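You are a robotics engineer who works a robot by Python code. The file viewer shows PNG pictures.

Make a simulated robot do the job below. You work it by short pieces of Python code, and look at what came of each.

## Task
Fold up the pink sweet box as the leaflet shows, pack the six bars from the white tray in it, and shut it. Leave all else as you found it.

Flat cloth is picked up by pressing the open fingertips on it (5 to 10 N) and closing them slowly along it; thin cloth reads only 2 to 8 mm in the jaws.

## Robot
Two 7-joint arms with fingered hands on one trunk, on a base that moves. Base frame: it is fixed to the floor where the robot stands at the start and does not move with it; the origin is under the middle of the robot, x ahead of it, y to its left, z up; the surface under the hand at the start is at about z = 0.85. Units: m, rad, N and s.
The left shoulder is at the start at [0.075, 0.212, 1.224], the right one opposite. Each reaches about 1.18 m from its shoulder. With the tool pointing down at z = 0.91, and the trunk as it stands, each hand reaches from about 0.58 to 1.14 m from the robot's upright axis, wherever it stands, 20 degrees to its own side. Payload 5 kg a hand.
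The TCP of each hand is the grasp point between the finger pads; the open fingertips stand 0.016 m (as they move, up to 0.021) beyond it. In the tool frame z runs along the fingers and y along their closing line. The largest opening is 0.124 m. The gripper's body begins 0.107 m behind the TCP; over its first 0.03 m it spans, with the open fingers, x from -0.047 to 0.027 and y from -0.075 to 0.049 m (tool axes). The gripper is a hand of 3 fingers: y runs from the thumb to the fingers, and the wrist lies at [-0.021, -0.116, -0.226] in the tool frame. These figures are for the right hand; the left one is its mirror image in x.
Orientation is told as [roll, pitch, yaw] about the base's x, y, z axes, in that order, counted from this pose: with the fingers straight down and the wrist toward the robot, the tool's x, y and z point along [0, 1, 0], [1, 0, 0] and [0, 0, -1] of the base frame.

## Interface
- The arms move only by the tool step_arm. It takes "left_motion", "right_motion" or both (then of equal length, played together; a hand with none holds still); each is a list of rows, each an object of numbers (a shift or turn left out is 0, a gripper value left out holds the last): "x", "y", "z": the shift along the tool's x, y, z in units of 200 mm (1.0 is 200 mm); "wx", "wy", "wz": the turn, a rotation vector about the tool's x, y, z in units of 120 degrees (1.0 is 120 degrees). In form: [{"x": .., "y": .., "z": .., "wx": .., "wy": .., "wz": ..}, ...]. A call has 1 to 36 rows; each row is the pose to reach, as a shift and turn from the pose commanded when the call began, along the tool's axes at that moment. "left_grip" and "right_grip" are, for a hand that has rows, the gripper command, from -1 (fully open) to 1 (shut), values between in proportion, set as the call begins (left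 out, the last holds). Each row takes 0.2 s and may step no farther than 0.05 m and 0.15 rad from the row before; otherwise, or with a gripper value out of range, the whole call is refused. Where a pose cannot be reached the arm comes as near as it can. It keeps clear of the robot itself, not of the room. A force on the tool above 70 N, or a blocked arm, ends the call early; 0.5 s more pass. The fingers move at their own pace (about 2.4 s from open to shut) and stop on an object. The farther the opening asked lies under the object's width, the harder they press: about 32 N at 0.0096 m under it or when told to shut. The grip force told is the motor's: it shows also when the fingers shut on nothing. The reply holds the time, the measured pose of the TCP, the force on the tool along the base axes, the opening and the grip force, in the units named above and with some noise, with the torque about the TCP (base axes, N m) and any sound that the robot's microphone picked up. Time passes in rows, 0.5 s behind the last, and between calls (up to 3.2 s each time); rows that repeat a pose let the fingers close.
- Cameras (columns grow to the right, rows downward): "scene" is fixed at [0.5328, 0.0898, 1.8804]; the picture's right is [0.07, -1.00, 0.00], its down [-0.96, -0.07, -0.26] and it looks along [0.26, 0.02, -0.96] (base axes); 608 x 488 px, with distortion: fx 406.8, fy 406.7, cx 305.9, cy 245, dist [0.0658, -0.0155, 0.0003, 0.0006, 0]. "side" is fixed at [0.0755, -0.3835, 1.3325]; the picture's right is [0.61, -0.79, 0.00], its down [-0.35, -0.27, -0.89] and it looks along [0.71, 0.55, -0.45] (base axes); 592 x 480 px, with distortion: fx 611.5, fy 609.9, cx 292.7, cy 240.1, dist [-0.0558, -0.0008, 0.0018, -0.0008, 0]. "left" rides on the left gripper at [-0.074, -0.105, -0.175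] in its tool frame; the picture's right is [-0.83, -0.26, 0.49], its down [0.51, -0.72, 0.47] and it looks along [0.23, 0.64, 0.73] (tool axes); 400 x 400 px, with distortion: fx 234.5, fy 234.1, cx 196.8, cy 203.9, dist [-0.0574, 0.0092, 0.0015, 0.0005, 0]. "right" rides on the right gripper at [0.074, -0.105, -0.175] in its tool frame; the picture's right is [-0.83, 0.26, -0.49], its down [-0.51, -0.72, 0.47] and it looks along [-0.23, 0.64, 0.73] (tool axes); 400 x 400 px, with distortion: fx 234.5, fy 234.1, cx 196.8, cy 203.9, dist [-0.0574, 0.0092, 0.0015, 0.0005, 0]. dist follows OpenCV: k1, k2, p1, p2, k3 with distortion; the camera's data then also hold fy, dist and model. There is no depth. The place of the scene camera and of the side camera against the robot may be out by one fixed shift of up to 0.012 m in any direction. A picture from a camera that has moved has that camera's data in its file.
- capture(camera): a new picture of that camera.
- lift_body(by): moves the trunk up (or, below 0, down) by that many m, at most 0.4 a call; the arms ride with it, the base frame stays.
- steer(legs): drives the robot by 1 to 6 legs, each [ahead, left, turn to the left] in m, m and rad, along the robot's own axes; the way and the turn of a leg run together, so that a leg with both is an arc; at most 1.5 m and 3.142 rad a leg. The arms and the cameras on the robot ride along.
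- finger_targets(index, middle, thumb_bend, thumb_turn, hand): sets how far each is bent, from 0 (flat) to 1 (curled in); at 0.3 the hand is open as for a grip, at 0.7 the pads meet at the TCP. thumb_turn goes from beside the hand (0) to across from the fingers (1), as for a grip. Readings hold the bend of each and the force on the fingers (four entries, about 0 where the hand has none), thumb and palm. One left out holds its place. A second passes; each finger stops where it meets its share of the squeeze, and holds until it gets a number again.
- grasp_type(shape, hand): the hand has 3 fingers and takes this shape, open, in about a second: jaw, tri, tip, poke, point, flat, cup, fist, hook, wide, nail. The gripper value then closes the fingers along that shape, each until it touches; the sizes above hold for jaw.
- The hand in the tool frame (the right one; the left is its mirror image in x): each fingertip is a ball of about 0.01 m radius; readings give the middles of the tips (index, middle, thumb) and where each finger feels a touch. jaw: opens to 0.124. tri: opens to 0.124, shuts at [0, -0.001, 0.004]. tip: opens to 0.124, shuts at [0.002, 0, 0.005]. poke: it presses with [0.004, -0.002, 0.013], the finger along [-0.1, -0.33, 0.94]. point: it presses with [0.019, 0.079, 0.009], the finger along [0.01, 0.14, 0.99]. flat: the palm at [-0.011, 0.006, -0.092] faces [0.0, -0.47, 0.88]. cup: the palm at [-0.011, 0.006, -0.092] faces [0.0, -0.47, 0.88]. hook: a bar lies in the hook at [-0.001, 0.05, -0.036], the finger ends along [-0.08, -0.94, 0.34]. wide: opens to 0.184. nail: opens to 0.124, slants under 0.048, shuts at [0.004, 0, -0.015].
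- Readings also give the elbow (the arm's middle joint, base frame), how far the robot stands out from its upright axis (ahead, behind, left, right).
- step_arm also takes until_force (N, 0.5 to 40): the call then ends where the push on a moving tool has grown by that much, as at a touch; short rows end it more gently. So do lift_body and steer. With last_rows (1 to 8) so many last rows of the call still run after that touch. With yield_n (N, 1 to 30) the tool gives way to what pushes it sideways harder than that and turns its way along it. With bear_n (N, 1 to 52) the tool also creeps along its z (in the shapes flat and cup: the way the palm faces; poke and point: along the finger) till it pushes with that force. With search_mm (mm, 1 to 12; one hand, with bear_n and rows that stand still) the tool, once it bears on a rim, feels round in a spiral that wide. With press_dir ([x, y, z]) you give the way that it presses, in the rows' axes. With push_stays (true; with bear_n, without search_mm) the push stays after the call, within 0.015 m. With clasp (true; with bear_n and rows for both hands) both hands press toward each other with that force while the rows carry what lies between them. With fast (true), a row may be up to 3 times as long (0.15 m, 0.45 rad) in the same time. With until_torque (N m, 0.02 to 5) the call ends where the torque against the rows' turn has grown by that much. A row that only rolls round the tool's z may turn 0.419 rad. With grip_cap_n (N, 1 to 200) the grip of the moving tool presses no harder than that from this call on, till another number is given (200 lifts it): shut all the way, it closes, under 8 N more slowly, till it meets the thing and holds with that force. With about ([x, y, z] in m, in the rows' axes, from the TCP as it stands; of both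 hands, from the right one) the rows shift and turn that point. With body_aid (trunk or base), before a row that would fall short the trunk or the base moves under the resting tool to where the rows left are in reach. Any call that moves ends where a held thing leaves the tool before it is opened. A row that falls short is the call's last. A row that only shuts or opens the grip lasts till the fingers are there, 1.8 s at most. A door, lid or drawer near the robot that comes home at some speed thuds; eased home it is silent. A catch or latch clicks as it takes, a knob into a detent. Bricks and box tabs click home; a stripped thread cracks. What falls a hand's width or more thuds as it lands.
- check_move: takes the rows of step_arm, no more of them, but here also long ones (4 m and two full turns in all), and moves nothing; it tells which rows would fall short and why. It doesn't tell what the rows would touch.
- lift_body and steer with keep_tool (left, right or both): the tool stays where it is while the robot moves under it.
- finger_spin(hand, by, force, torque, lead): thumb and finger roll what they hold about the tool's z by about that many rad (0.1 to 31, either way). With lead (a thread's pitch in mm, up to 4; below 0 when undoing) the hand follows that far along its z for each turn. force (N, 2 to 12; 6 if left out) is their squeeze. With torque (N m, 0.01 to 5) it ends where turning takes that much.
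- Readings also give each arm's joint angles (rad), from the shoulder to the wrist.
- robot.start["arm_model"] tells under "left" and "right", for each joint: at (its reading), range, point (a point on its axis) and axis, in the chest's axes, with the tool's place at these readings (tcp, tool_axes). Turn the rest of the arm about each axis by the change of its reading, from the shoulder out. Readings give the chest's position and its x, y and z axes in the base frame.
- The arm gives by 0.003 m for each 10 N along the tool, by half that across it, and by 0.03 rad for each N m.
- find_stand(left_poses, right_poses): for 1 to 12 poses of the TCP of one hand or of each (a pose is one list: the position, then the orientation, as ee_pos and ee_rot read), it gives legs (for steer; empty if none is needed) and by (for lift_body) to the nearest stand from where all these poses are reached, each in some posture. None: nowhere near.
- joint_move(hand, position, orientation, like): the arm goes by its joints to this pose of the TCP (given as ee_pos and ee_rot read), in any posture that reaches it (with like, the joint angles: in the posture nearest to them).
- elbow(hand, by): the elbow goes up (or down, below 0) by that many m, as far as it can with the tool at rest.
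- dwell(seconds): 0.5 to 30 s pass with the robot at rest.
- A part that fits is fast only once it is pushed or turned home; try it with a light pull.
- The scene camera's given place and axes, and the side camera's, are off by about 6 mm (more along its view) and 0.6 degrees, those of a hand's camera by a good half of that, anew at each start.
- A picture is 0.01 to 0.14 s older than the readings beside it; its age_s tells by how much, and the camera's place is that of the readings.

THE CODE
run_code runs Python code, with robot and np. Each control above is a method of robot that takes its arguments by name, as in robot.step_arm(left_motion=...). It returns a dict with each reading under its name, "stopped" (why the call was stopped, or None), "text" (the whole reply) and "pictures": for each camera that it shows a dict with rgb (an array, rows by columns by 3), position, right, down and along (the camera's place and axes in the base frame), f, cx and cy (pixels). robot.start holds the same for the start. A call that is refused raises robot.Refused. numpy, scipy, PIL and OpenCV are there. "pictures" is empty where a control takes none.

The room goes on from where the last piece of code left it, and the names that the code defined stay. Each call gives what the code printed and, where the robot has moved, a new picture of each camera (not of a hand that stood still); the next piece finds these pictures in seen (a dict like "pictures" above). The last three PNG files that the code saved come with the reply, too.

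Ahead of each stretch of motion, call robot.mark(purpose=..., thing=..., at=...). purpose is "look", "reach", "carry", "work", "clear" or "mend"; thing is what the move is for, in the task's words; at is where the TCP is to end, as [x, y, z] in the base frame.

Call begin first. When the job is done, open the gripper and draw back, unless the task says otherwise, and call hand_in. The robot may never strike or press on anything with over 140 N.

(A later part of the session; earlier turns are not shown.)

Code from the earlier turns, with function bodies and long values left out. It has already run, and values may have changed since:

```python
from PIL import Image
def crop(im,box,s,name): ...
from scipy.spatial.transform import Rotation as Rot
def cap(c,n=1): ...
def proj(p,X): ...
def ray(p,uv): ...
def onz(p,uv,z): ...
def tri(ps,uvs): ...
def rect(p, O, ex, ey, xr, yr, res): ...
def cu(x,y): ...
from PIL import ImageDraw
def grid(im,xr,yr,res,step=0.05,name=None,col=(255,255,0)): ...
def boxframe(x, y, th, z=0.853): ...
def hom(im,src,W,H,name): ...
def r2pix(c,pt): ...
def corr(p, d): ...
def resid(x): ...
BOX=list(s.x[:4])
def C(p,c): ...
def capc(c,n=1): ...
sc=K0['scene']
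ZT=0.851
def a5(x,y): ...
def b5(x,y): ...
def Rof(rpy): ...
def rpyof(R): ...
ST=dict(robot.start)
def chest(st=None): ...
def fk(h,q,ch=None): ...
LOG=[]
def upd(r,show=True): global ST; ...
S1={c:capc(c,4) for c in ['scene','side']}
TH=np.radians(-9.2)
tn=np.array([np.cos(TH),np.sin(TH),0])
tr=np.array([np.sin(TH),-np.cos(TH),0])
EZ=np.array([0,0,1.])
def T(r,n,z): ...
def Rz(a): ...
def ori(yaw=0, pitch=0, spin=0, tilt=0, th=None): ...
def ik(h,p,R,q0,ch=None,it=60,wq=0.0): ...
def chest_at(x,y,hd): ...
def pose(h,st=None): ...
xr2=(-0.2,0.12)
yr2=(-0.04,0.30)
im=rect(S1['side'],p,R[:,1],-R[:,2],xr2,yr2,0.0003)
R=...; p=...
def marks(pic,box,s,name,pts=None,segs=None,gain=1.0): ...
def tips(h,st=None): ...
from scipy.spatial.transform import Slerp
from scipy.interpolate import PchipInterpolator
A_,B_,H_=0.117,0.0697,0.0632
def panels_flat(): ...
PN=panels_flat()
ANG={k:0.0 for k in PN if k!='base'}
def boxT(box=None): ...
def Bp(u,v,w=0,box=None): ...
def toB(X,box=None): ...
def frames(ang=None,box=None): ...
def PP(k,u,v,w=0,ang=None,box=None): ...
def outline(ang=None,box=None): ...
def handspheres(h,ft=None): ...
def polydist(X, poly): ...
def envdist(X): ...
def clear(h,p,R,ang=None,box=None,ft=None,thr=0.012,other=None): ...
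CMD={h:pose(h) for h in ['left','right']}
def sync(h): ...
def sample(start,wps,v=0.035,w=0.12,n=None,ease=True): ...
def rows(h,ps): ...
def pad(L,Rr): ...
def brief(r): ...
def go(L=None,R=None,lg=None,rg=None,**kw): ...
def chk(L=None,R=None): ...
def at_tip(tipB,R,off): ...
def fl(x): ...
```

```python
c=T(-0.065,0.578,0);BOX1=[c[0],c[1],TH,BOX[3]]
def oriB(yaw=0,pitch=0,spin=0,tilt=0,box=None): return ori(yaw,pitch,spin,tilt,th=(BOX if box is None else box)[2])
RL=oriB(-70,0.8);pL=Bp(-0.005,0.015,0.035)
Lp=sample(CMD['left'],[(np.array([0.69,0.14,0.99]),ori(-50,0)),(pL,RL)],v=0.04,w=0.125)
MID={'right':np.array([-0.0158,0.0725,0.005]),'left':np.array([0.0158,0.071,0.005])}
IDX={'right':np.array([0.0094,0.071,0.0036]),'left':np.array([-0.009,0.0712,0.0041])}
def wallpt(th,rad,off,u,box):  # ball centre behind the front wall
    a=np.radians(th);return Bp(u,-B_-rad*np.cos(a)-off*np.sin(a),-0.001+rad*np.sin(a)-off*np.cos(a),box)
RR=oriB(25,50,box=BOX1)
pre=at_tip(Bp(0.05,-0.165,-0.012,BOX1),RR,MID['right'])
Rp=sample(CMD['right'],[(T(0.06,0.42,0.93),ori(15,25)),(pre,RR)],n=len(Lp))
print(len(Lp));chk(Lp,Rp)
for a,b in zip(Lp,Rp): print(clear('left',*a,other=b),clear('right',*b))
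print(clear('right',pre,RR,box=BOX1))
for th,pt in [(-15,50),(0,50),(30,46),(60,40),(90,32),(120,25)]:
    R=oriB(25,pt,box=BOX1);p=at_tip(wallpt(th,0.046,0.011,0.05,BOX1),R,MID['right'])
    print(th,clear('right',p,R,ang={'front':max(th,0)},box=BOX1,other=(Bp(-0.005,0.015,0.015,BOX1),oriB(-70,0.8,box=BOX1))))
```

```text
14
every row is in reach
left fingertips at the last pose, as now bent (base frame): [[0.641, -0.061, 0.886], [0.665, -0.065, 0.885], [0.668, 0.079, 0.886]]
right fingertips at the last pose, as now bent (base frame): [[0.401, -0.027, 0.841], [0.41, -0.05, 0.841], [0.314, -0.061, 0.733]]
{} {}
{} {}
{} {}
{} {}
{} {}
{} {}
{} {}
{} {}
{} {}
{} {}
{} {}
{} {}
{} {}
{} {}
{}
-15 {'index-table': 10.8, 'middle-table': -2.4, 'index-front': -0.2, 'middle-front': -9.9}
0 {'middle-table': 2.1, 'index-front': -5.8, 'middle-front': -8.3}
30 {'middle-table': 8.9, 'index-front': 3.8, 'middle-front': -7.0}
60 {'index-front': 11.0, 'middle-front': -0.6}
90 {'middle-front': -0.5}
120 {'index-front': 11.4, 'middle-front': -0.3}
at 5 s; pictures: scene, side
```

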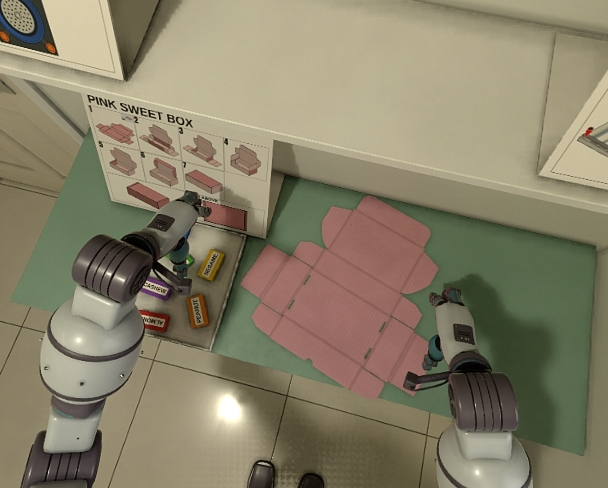

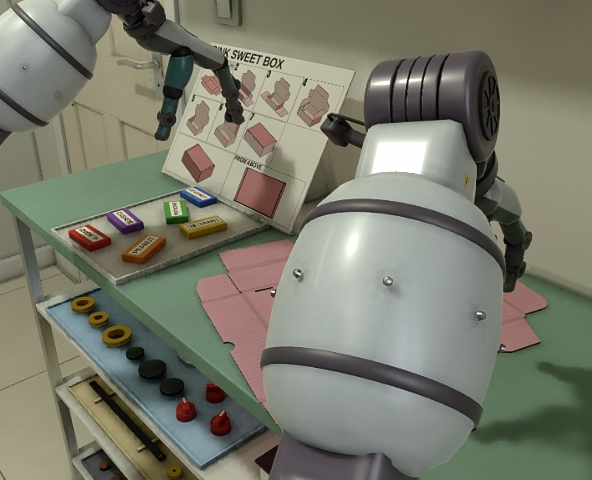

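```python
c=T(-0.065,0.568,0);BOX1=[c[0],c[1],TH,BOX[3]]
RR=oriB(25,52,box=BOX1)
pre=at_tip(Bp(0.05,-0.168,-0.02,BOX1),RR,MID['right'])
Rp=sample(CMD['right'],[(T(0.06,0.41,0.93),ori(15,25)),(pre,RR)],n=len(Lp))
robot.mark(purpose='reach',thing='pink sweet box floor',at=fl(Bp(-0.005,0.015,0.015)))
r=go(Lp,Rp)
r=go(sample(CMD['left'],[(Bp(-0.005,0.015,0.006),RL)],v=0.004,ease=False),until_force=4)
print(tips('left'))
```

```text
t 7.8 stopped: None
  * left joints allow a turn about the tool's z of: [2.443, -2.967]
  * right joints allow a turn about the tool's z of: [0.349, -1.396]
  left tipsB [[63, 30, 33], [54, 53, 32], [-75, -9, 32]] F [-0.7, 0.8, 0.0] ff [0.1, 0.0, 0.0, 0.1, 0.1, 0.1] op 0.1236 err [0.4 2.6 0.6] elbow rnz -0.44 0.29 1.00
  right tipsB [[147, -209, -20], [164, -190, -19], [215, -268, -132]] F [0.9, -0.4, -0.7] ff [0.1, 0.0, 0.0, 0.0, 0.1, 0.1] op 0.1238 err [0.5 1.9 0. ] elbow rnz 0.27 -0.25 0.99
t 10.0 stopped: stopped in row 8 (left hand): the force on the tool changed by as much as was asked; the commanded pose now lies on the row's line, as far along as the tool got
  * left_touch: [-, [0.0103, 0.0747, 0.0161], [-0.0011, -0.0723, 0.013]]
  * left joints allow a turn about the tool's z of: [2.443, -2.967]
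  * stopped in row 8 (left hand): the force on the tool changed by as much as was asked; the commanded pose now lies on the row's line, as far along as the tool got
  left tipsB [[63, 31, 11], [55, 54, 9], [-74, -9, 10]] F [-0.8, -0.1, 1.0] ff [0.0, 0.4, 0.1, 0.1, 0.3, 0.1] op 0.1237 err [0. 0. 0.] elbow rnz -0.44 0.29 0.99
  right tipsB [[147, -209, -20], [164, -190, -19], [216, -268, -132]] F [0.2, -0.8, -0.5] ff [0.0, 0.0, 0.0, 0.0, 0.1, 0.1] op 0.1238 err [0.5 1.8 0.2] elbow rnz 0.27 -0.25 0.99
[[ 0.6403 -0.0607  0.8643]
 [ 0.664  -0.0637  0.8623]
 [ 0.6687  0.0795  0.8636]]
at 10 s; pictures: scene, right, left, side
```

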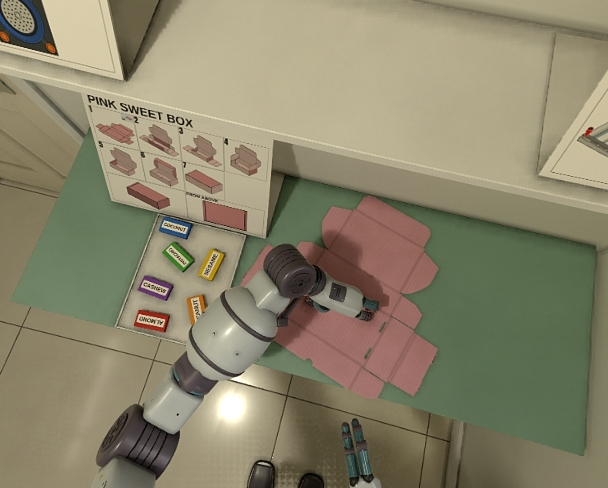

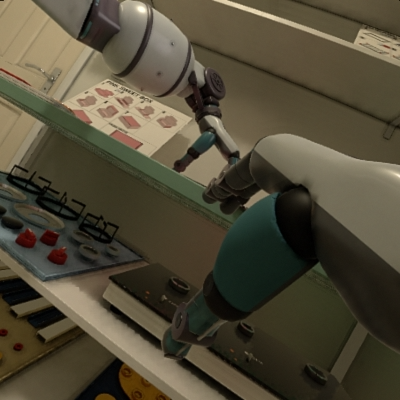

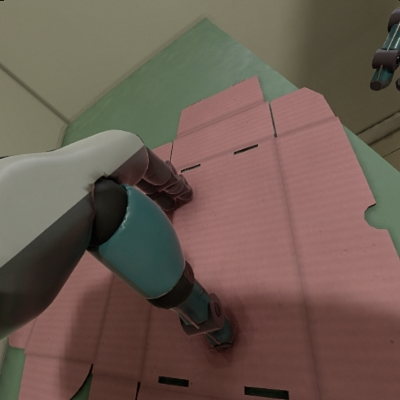

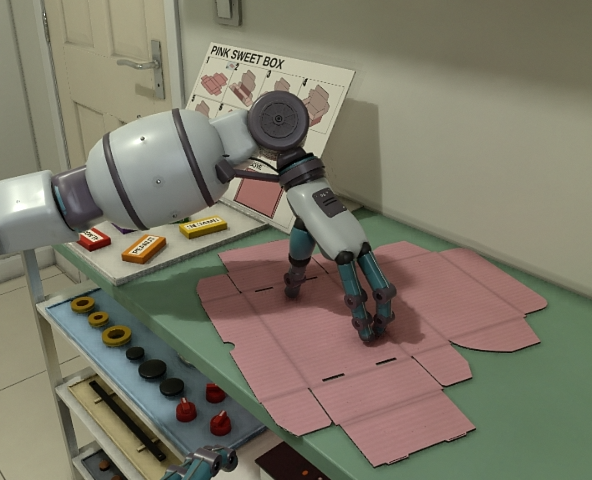

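```python
S2={'scene':capc('scene',4)}
p,R=pose('left');print(p,[(p+R@np.array(t)) for t in [[0.0103, 0.0747, 0.0161], [-0.0011, -0.0723, 0.013]]])
pb=toB(p)
tgt=Bp(*pb,BOX1);Rt=Rz(BOX1[2]-BOX[2])@RL
Lp=sample((p,RL),[(tgt,Rt)],v=0.012,w=0.05)
robot.mark(purpose='work',thing='pink sweet box',at=fl(tgt))
r=go([(p,RL)]*2+Lp,bear_n=5,push_stays=True)
BOX0=list(BOX);BOX=list(BOX1)
def look(cs=('scene','side'),n=2,ang=None,box=None,sz=900,ov=True,half=None,gain=1.15):
    global PIC
    PIC={}
    for c,nm in zip(cs,'abc'):
        pc=capc(c,n);PIC[c]=pc
        if c in('scene','side'):
            X=np.concatenate(outline(ang,box));U=proj(pc,X);lo=U.min(0)-22;hi=U.max(0)+22
            lo=np.maximum(lo,0);hi=np.minimum(hi,pc['rgb'].shape[1::-1])
            bx=tuple(int(a) for a in np.r_[lo,hi])
        else: bx=(0,0,400,400)
        s=round(sz/max(bx[2]-bx[0],bx[3]-bx[1]),1)
        print(c,'crop',bx,'scale',s);PIC[c]['crop']=(bx,s)
        marks(pc,bx,s,nm+'.png',segs=outline(ang,box) if ov else None,gain=gain)
look()
```

```text
[0.6584 0.0088 0.8668] [array([ 0.6589, -0.0669,  0.8523]), array([0.6665, 0.0803, 0.8522])]
t 12.5 stopped: None
  * left_touch: [-, [0.015, 0.0756, 0.015], [-0.0002, -0.0731, 0.0115]]
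  * left joints allow a turn about the tool's z of: [2.967, -2.618]
  left tipsB [[116, 4, 10], [102, 24, 11], [-2, -77, 9]] F [0.9, 0.9, 4.2] ff [0.0, 3.7, 0.1, 0.0, 0.6, 0.0] op 0.1238 err [0. 0. 0.] elbow rnz -0.43 0.22 0.95
  right tipsB [[147, -209, -20], [164, -190, -19], [216, -268, -132]] F [0.2, 1.3, -0.1] ff [0.0, 0.0, 0.0, 0.0, 0.0, 0.0] op 0.1238 err [0.5 1.8 0.2] elbow rnz 0.27 -0.25 0.99
scene crop (222, 193, 477, 440) scale 3.5
side crop (131, 228, 547, 480) scale 2.2
at 12 s; pictures: scene, left, side, a.png, b.png
```

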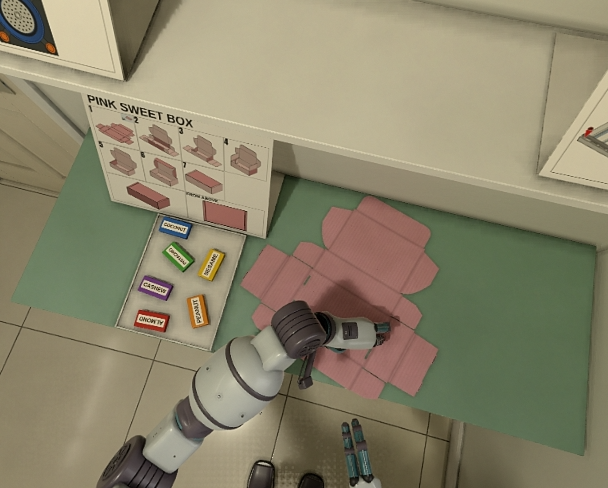

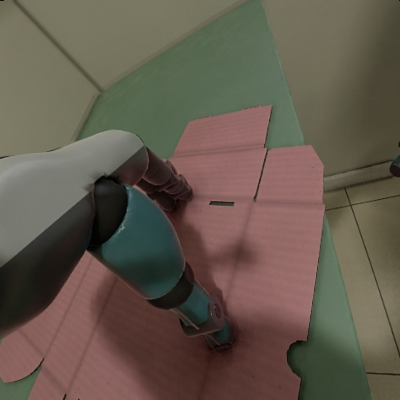

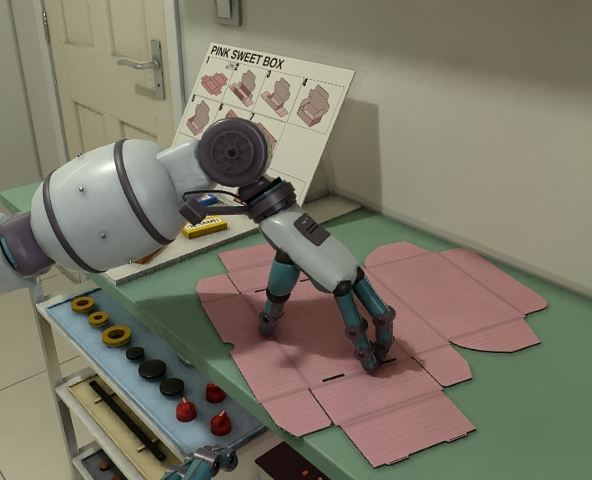

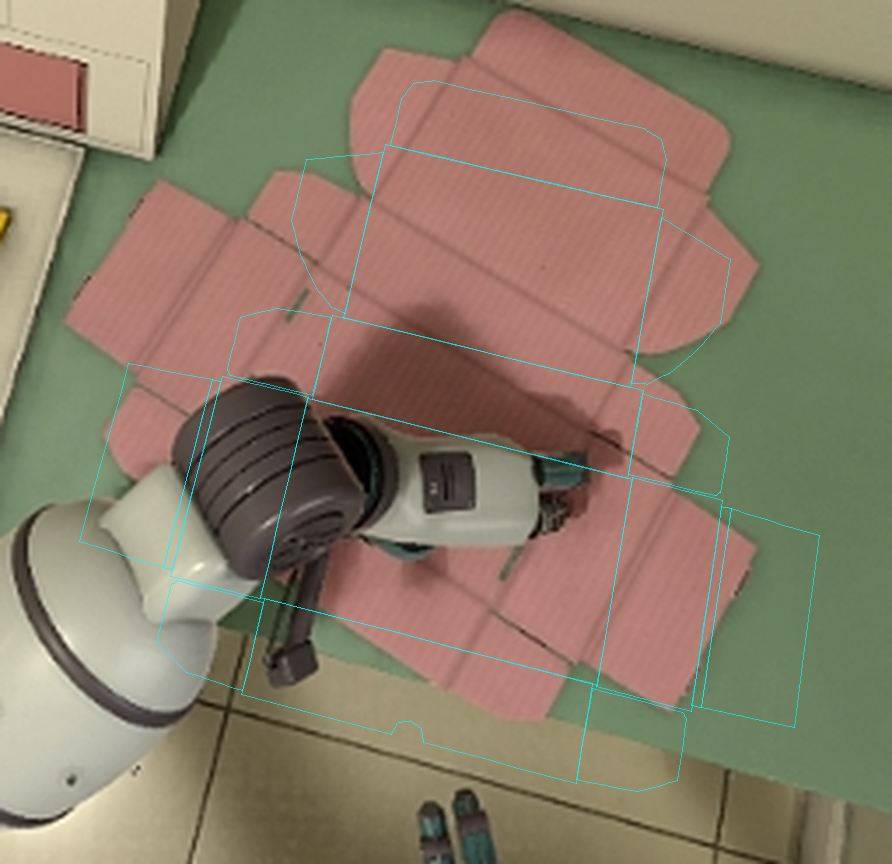

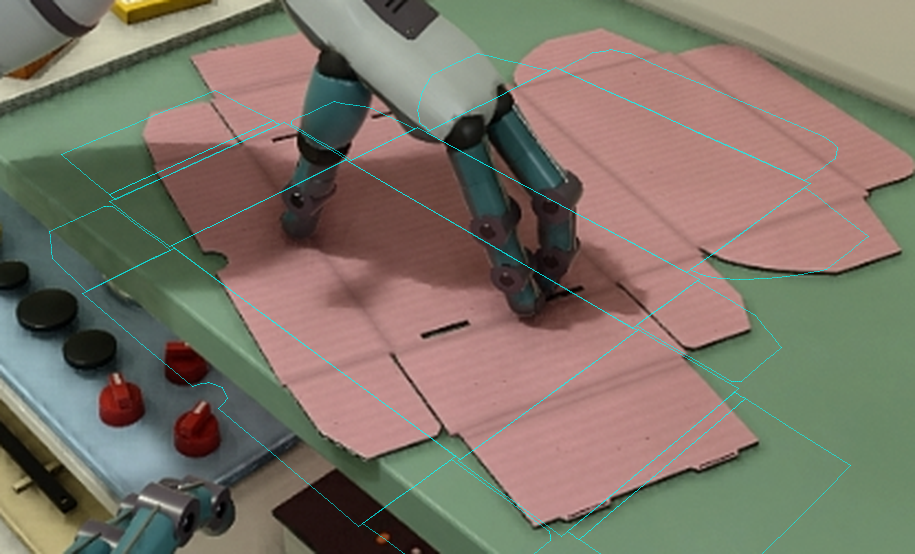

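```python
BOX=list(BOX0)
for st in LOG[-3:]:
    print({k:v for k,v in st.items() if k.startswith('left') and 'joint' not in k})
pc=capc('side',4);pl=capc('left',4)
marks(pc,(240,270,420,400),6,'a.png',tips('left'),gain=1.5)
marks(pl,(130,130,290,380),4.5,'b.png',None,gain=1.8)
marks(pc,(260,370,480,480),5,'c.png',None,gain=1.2)
```

```text
{'left_ee_pos': [0.658, 0.0099, 0.8888], 'left_ee_rot': [-0.004, -0.021, -1.7], 'left_force': [-0.7, 0.8, 0.0], 'left_wrist_torque': [-0.04, 0.03, -0.01], 'left_opening': 0.1236, 'left_gripper_force': 0.0, 'left_shape': 'jaw', 'left_bend': [0.3, 0.3, 0.3, 0.97], 'left_finger forces': [0.1, 0.0, 0.0, 0.1, 0.1, 0.1], 'left_fingertips': [[-0.009, 0.0712, 0.0041], [0.0158, 0.0709, 0.0051], [0.0011, -0.0715, 0.0016]], 'left_elbow': [0.357, 0.3908, 0.9962]}
{'left_ee_pos': [0.6584, 0.0088, 0.8668], 'left_ee_rot': [-0.003, -0.022, -1.7], 'left_force': [-0.8, -0.1, 1.0], 'left_wrist_torque': [0.0, -0.01, 0.03], 'left_opening': 0.1237, 'left_gripper_force': 0.0, 'left_shape': 'jaw', 'left_bend': [0.3, 0.3, 0.3, 0.97], 'left_finger forces': [0.0, 0.4, 0.1, 0.1, 0.3, 0.1], 'left_fingertips': [[-0.009, 0.0712, 0.0041], [0.0149, 0.0711, 0.006], [0.0011, -0.0715, 0.0016]], 'left_elbow': [0.355, 0.3876, 0.9928], 'left_touch': [None, [0.0103, 0.0747, 0.0161], [-0.0011, -0.0723, 0.013]]}
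{'left_ee_pos': [0.5877, -0.0237, 0.8663], 'left_ee_rot': [0.007, -0.021, -1.385], 'left_force': [0.9, 0.9, 4.2], 'left_wrist_torque': [-0.17, -0.1, 0.04], 'left_opening': 0.1238, 'left_gripper_force': 0.0, 'left_shape': 'jaw', 'left_bend': [0.3, 0.3, 0.3, 0.97], 'left_finger forces': [0.0, 3.7, 0.1, 0.0, 0.6, 0.0], 'left_fingertips': [[-0.009, 0.0712, 0.0041], [0.0149, 0.0721, 0.0041], [0.0003, -0.0725, 0.0024]], 'left_elbow': [0.2854, 0.3938, 0.947], 'left_touch': [None, [0.015, 0.0756, 0.015], [-0.0002, -0.0731, 0.0115]], 'left_still pressing with': 5}
at 12 s; pictures: a.png, b.png, c.png
```

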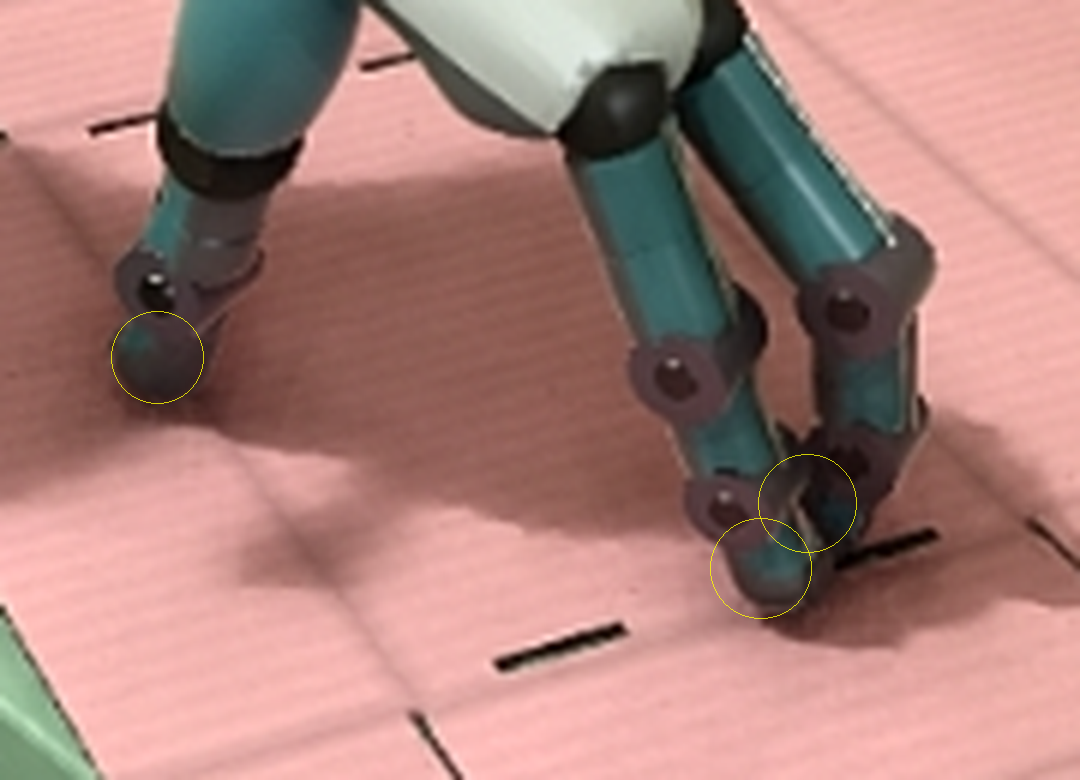

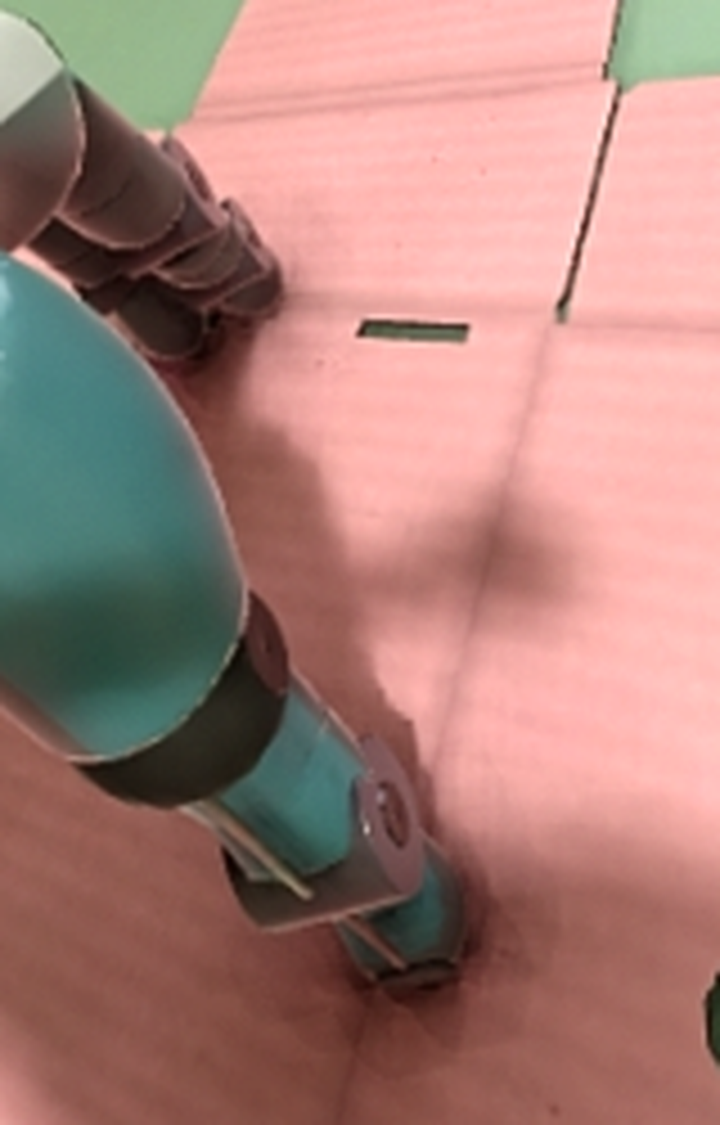

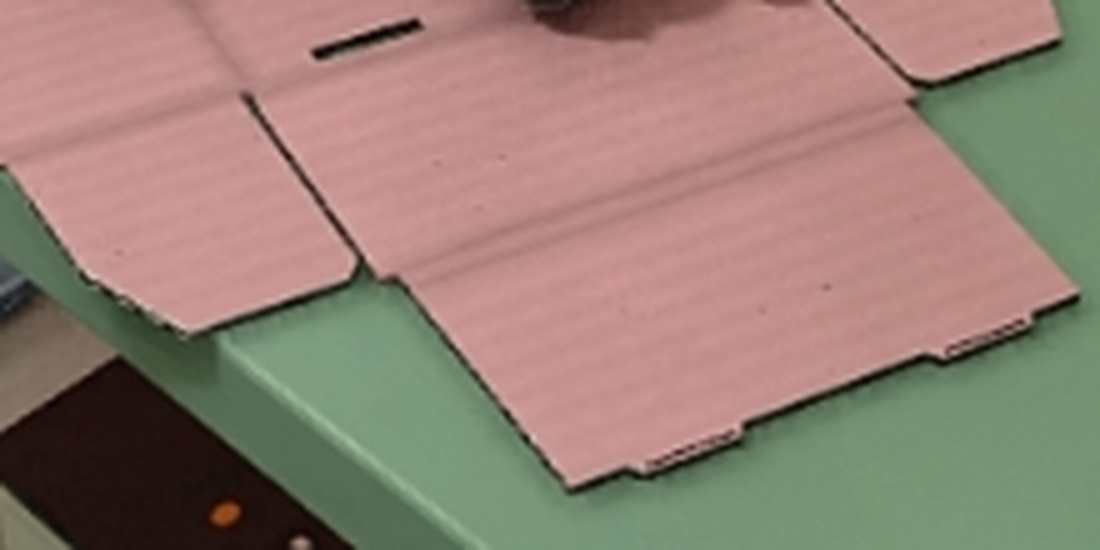

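```python
BOX[3]=0.8523;BOX0[3]=0.8523;BOX1[3]=0.8523;ZT=0.850
robot.mark(purpose='mend',thing='pink sweet box floor',at=fl(Bp(0,0.01,0)))
r=upd(robot.grasp_type(shape='wide',hand='left'),False);sync('left');brief(r)
print(ST['left_fingertips'],ST['left_bend'])
```

```text
t 13.4 stopped: None
  left tipsB [[142, 22, 30], [127, 41, 30], [-23, -98, 30]] F [-1.1, -0.5, 0.0] ff [0.0, 0.0, 0.0, 0.0, 0.0, 0.0] op 0.1817 err [0. 0. 0.] elbow rnz -0.43 0.22 0.95
  right tipsB [[147, -209, -19], [163, -189, -18], [216, -268, -130]] F [0.4, 0.0, 1.0] ff [0.0, 0.1, 0.0, 0.1, 0.0, 0.0] op 0.1238 err [0.8 1.8 0.5] elbow rnz 0.27 -0.25 0.99
[[-0.0089, 0.1003, -0.0171], [0.0159, 0.1006, -0.0172], [-0.0014, -0.103, -0.019]] [0.16, 0.17, 0.0, 1.0]
at 13 s; pictures: scene, left, side
```

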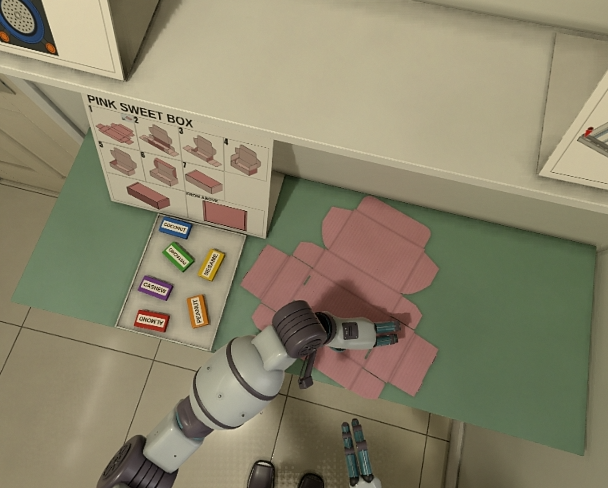

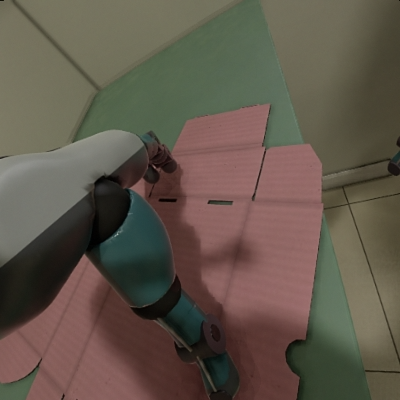

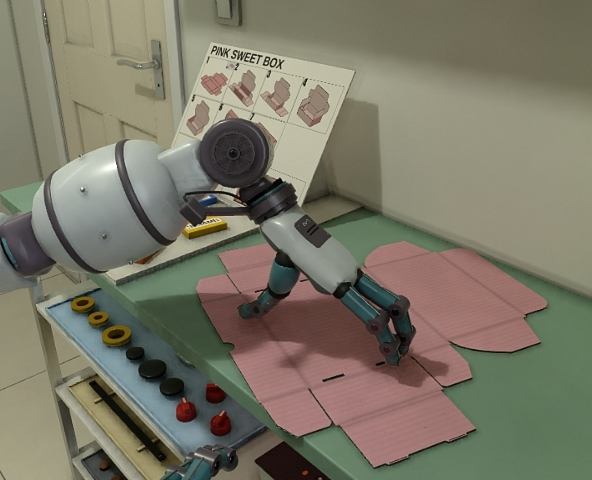

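```python
RL=oriB(-78,0.2,0,5)
p=Bp(-0.002,0.01,-0.001)
Lp=sample(CMD['left'],[(p,RL)],v=0.025,w=0.12)
r=go(Lp)
pb=np.array([-0.002,0.01,-0.008])
r=go([(p,RL)]*4,bear_n=6,push_stays=True)
```

```text
t 15.1 stopped: None
  * left joints allow a turn about the tool's z of: [2.443, -3.316]
  left tipsB [[97, 21, 19], [92, 45, 20], [-106, -14, 18]] F [0.1, -0.1, -0.6] ff [0.1, 0.0, 0.0, 0.1, 0.0, 0.0] op 0.1833 err [0.7 2.7 0.9] elbow rnz -0.45 0.28 1.00
  right tipsB [[147, -209, -19], [163, -189, -19], [216, -268, -131]] F [0.8, 0.1, -0.1] ff [0.1, 0.1, 0.0, 0.1, 0.0, 0.0] op 0.1238 err [0.7 1.8 0.2] elbow rnz 0.27 -0.25 0.99
t 16.2 stopped: None
  * left_mean force: [-0.17, -0.2, 0.67]
  * left_touch: [-, [0.0092, 0.1068, -0.0083], [-0.0007, -0.1031, -0.0095]]
  * right_mean force: [0.07, 0.31, 0.49]
  * left joints allow a turn about the tool's z of: [2.443, -3.316]
  left tipsB [[97, 21, 10], [92, 45, 12], [-105, -14, 11]] F [0.7, 0.5, 2.9] ff [0.1, 1.4, 0.0, 0.1, 1.5, 0.0] op 0.1834 err [0. 0. 0.] elbow rnz -0.45 0.28 0.99
  right tipsB [[147, -209, -19], [164, -190, -18], [216, -268, -131]] F [0.2, -0.3, 1.2] ff [0.0, 0.0, 0.0, 0.0, 0.0, 0.0] op 0.1238 err [0.5 1.8 0.3] elbow rnz 0.27 -0.25 0.99
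at 16 s; pictures: scene, left, side
```

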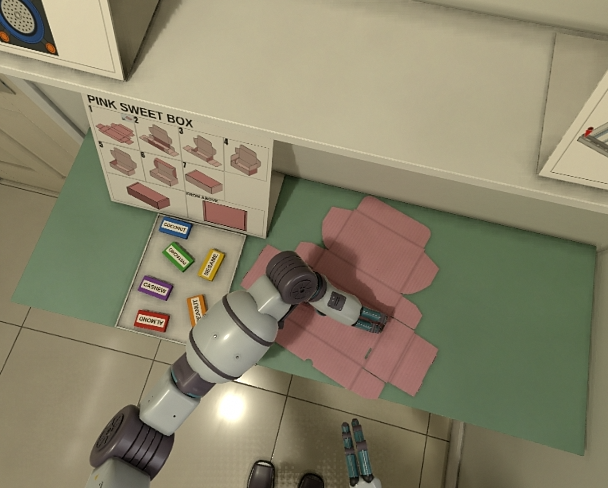

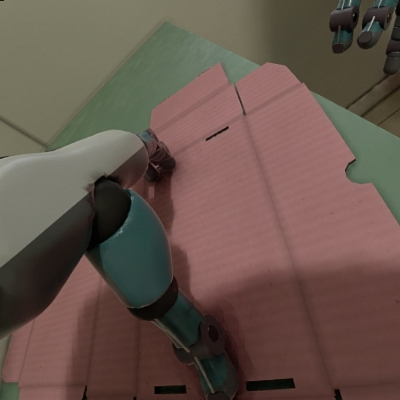

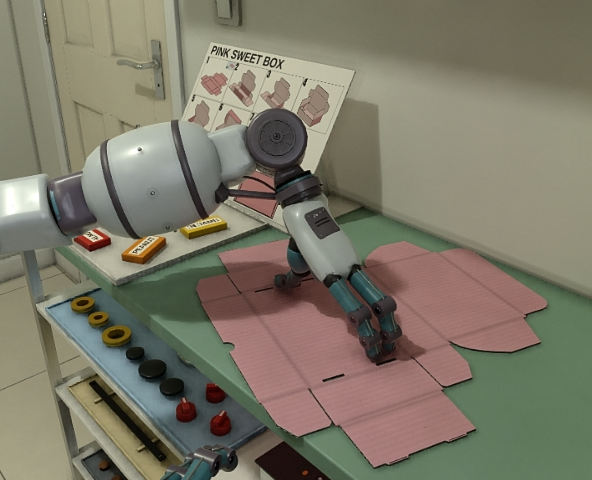

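```python
print({k:v for k,v in ST.items() if k.startswith('left') and 'joint' not in k})
pc=capc('side',4);pl=capc('left',4);pr=capc('right',4)
marks(pc,(330,280,430,380),10,'a.png',None,gain=1.6)
marks(pl,(120,110,200,200),11,'b.png',tips('left'),gain=2.2)
marks(pr,(150,120,290,240),8,'c.png',tips('left'),gain=1.8)
```

```text
{'left_ee_pos': [0.6527, 0.0098, 0.8439], 'left_ee_rot': [0.084, -0.003, -1.838], 'left_force': [0.7, 0.5, 2.9], 'left_wrist_torque': [-0.04, 0.0, 0.02], 'left_opening': 0.1834, 'left_gripper_force': 0.1, 'left_shape': 'wide', 'left_bend': [0.14, 0.16, 0.0, 1.0], 'left_finger forces': [0.1, 1.4, 0.0, 0.1, 1.5, 0.0], 'left_fingertips': [[-0.0088, 0.1019, -0.0192], [0.0158, 0.102, -0.0193], [0.0002, -0.1025, -0.0197]], 'left_elbow': [0.3489, 0.3985, 0.9924], 'left_touch': [None, [0.0092, 0.1068, -0.0083], [-0.0007, -0.1031, -0.0095]], 'left_still pressing with': 6, 'left_mean force': [-0.17, -0.2, 0.67]}
at 16 s; pictures: a.png, b.png, c.png
```

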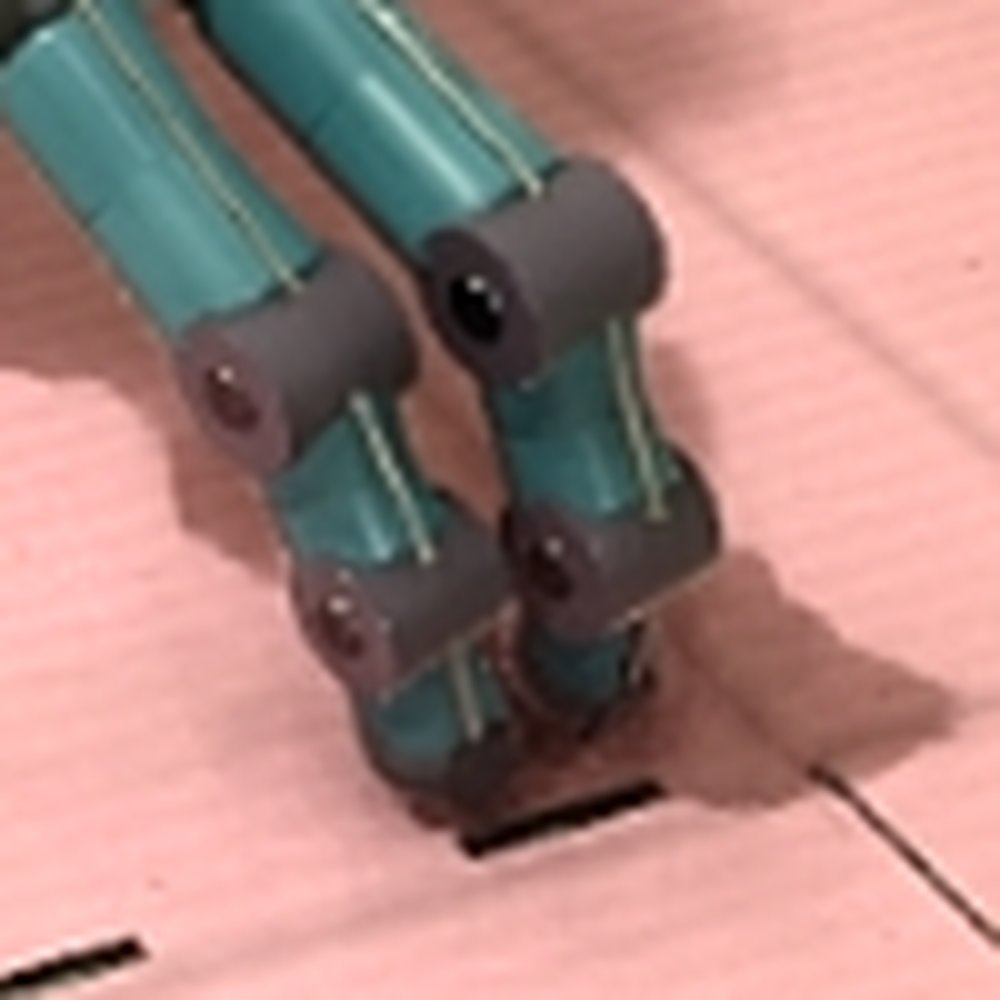

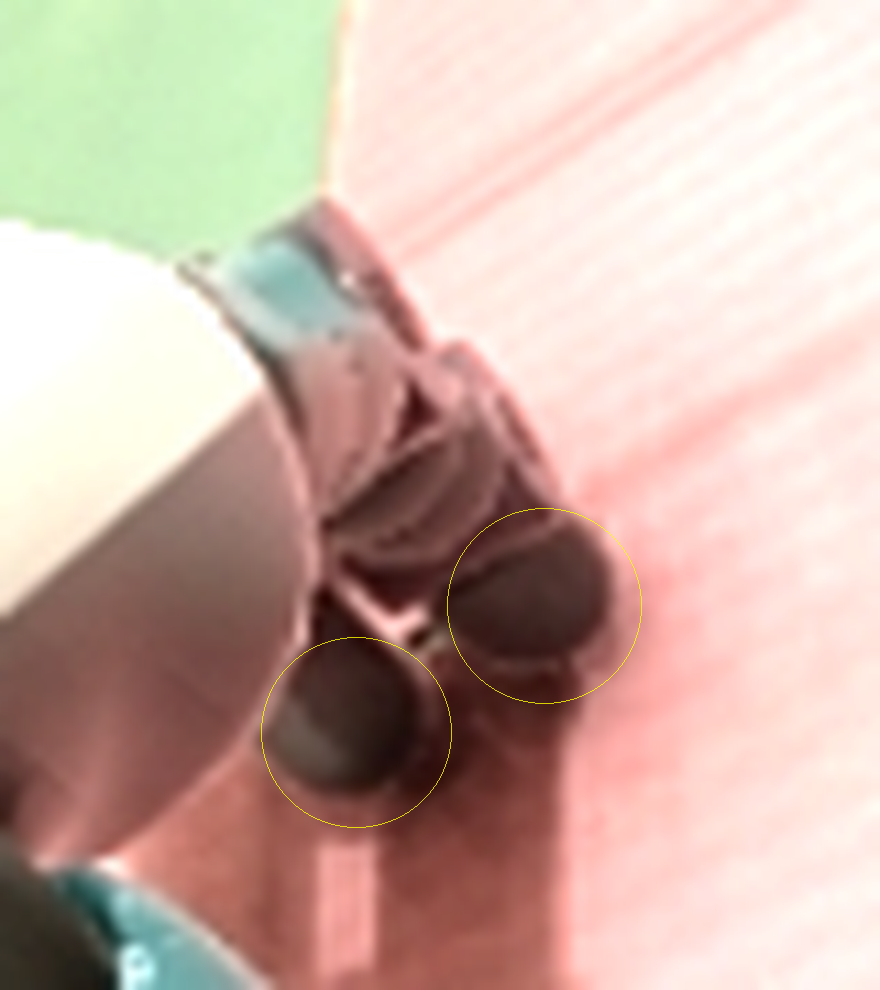

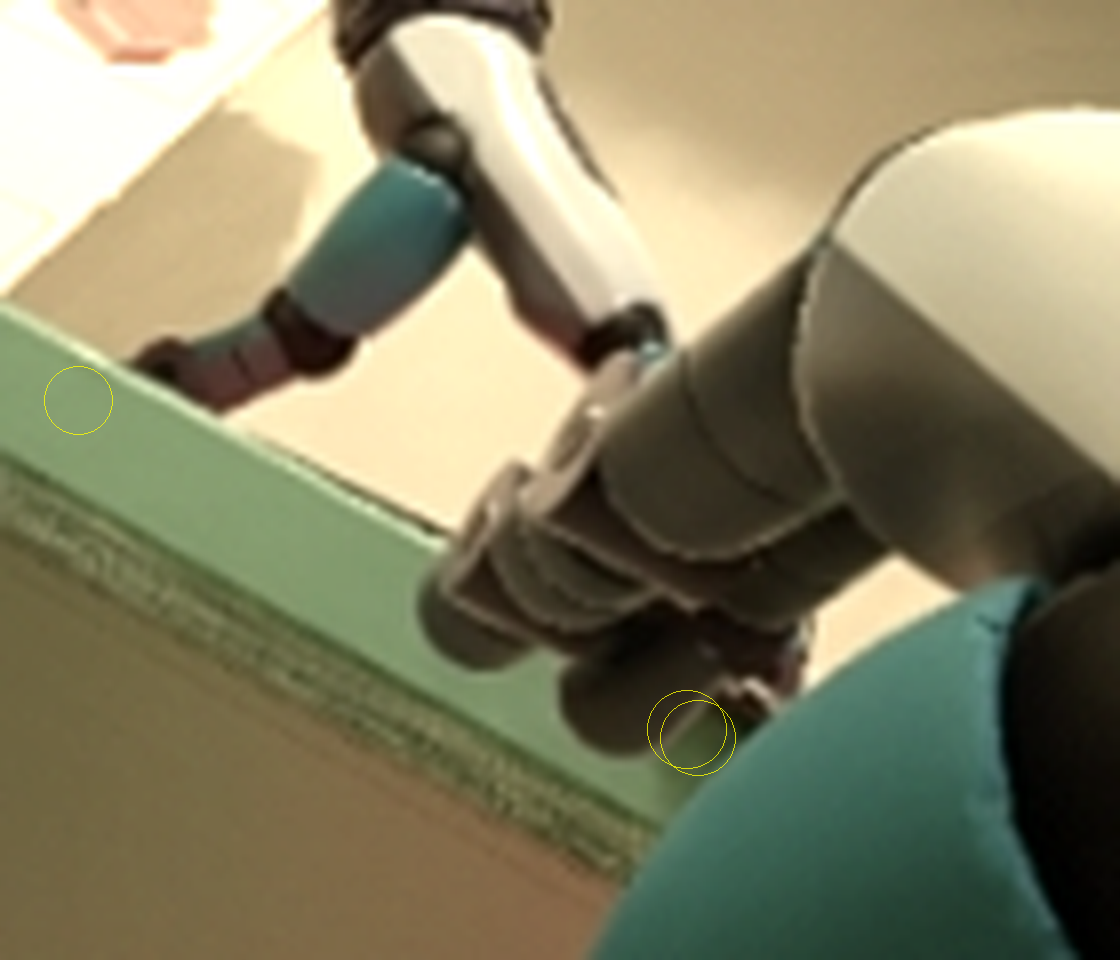

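```python
r=upd(robot.finger_targets(index=0.04,middle=0.04,hand='left'),False);sync('left');brief(r)
print(ST['left_fingertips'],ST['left_bend'])
```

```text
t 17.5 stopped: None
  * left_mean force: [1.21, 0.22, 4.25]
  * left_touch: [-, [0.0154, 0.1161, -0.0091], [-0.0003, -0.1031, -0.0101]]
  * right_mean force: [0.01, -0.05, -0.06]
  left tipsB [[107, 16, 12], [106, 48, 11], [-105, -14, 11]] F [0.9, 0.6, 2.5] ff [0.0, 0.4, 0.0, 0.1, 1.9, 0.0] op 0.1994 err [0. 0. 0.] elbow rnz -0.45 0.28 0.99
  right tipsB [[147, -209, -19], [164, -190, -19], [216, -268, -131]] F [0.2, 0.9, 0.2] ff [0.0, 0.0, 0.1, 0.0, 0.0, 0.0] op 0.1238 err [0.3 1.7 0.1] elbow rnz 0.27 -0.25 0.99
[[-0.015, 0.1107, -0.0218], [0.0154, 0.1164, -0.0179], [0.0002, -0.1025, -0.0197]] [0.07, 0.09, 0.0, 1.0]
at 17 s; pictures: scene, left, side
```

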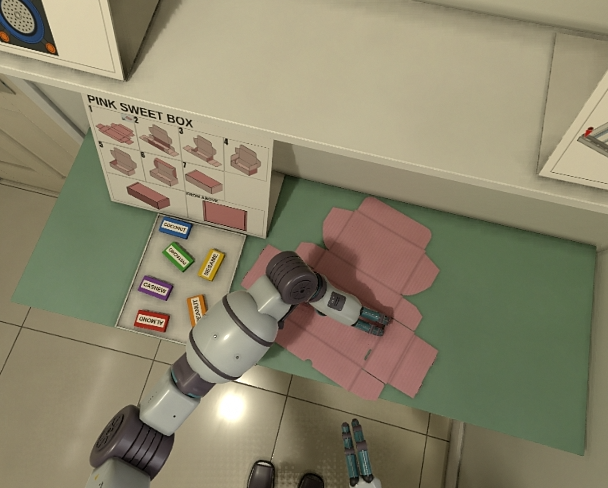

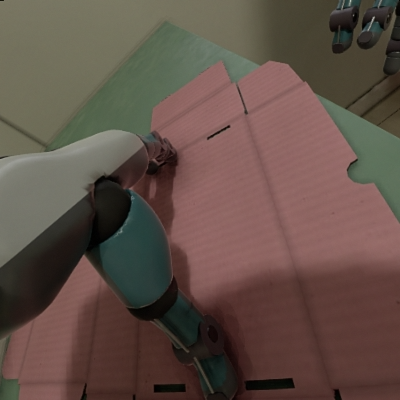

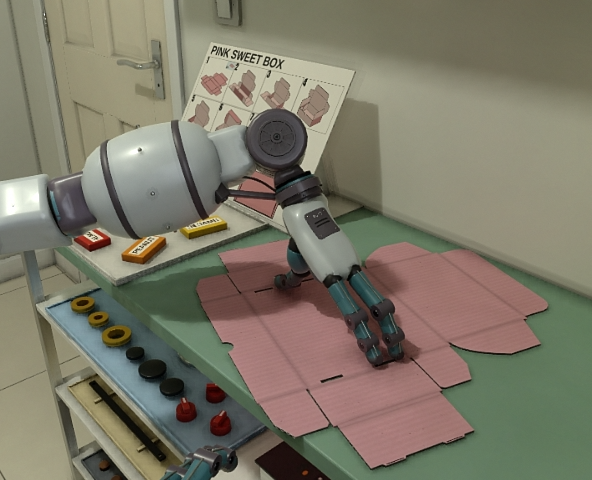

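```python
p,R=pose('left')
RL=oriB(-78,-0.7,0,5)
th=np.array(ST['left_fingertips'][2]);p1=p+R@th-RL@th
pb=toB(p1);tgt=Bp(*pb,BOX1);Rt=Rz(BOX1[2]-BOX[2])@RL
Lp=sample((p1,RL),[(tgt,Rt)],v=0.011,w=0.05)
robot.mark(purpose='work',thing='pink sweet box',at=fl(tgt))
r=go([(p1,RL)]*2+Lp,bear_n=6,push_stays=True)
print(ST['left_fingertips'],ST['left_bend'])
BOX=list(BOX1)
look()
```

```text
t 18.2 stopped: stopped in row 2 (left hand): the held thing left the tool; the commanded pose is now the measured one
  * left_touch: [-, -, [-0.001, -0.1021, -0.0095]]
  * left joints allow a turn about the tool's z of: [2.443, -3.316]
  * stopped in row 2 (left hand): the held thing left the tool; the commanded pose is now the measured one
  left tipsB [[110, 18, 15], [114, 49, 14], [-105, -14, 11]] F [-0.1, 0.9, 1.0] ff [0.0, 0.1, 0.0, 0.0, 0.8, 0.0] op 0.2021 err [0. 0. 0.] elbow rnz -0.45 0.28 0.99
  right tipsB [[147, -209, -19], [163, -189, -18], [216, -268, -131]] F [0.1, 0.8, 0.4] ff [0.0, 0.0, 0.1, 0.0, 0.0, 0.0] op 0.1238 err [0.8 1.8 0.3] elbow rnz 0.27 -0.25 0.99
[[-0.0144, 0.1146, -0.025], [0.0149, 0.1247, -0.0214], [0.0002, -0.1025, -0.0197]] [0.04, 0.04, 0.0, 1.0]
scene crop (222, 193, 477, 440) scale 3.5
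side crop (131, 228, 547, 480) scale 2.2
at 18 s; pictures: scene, side, a.png, b.png
```

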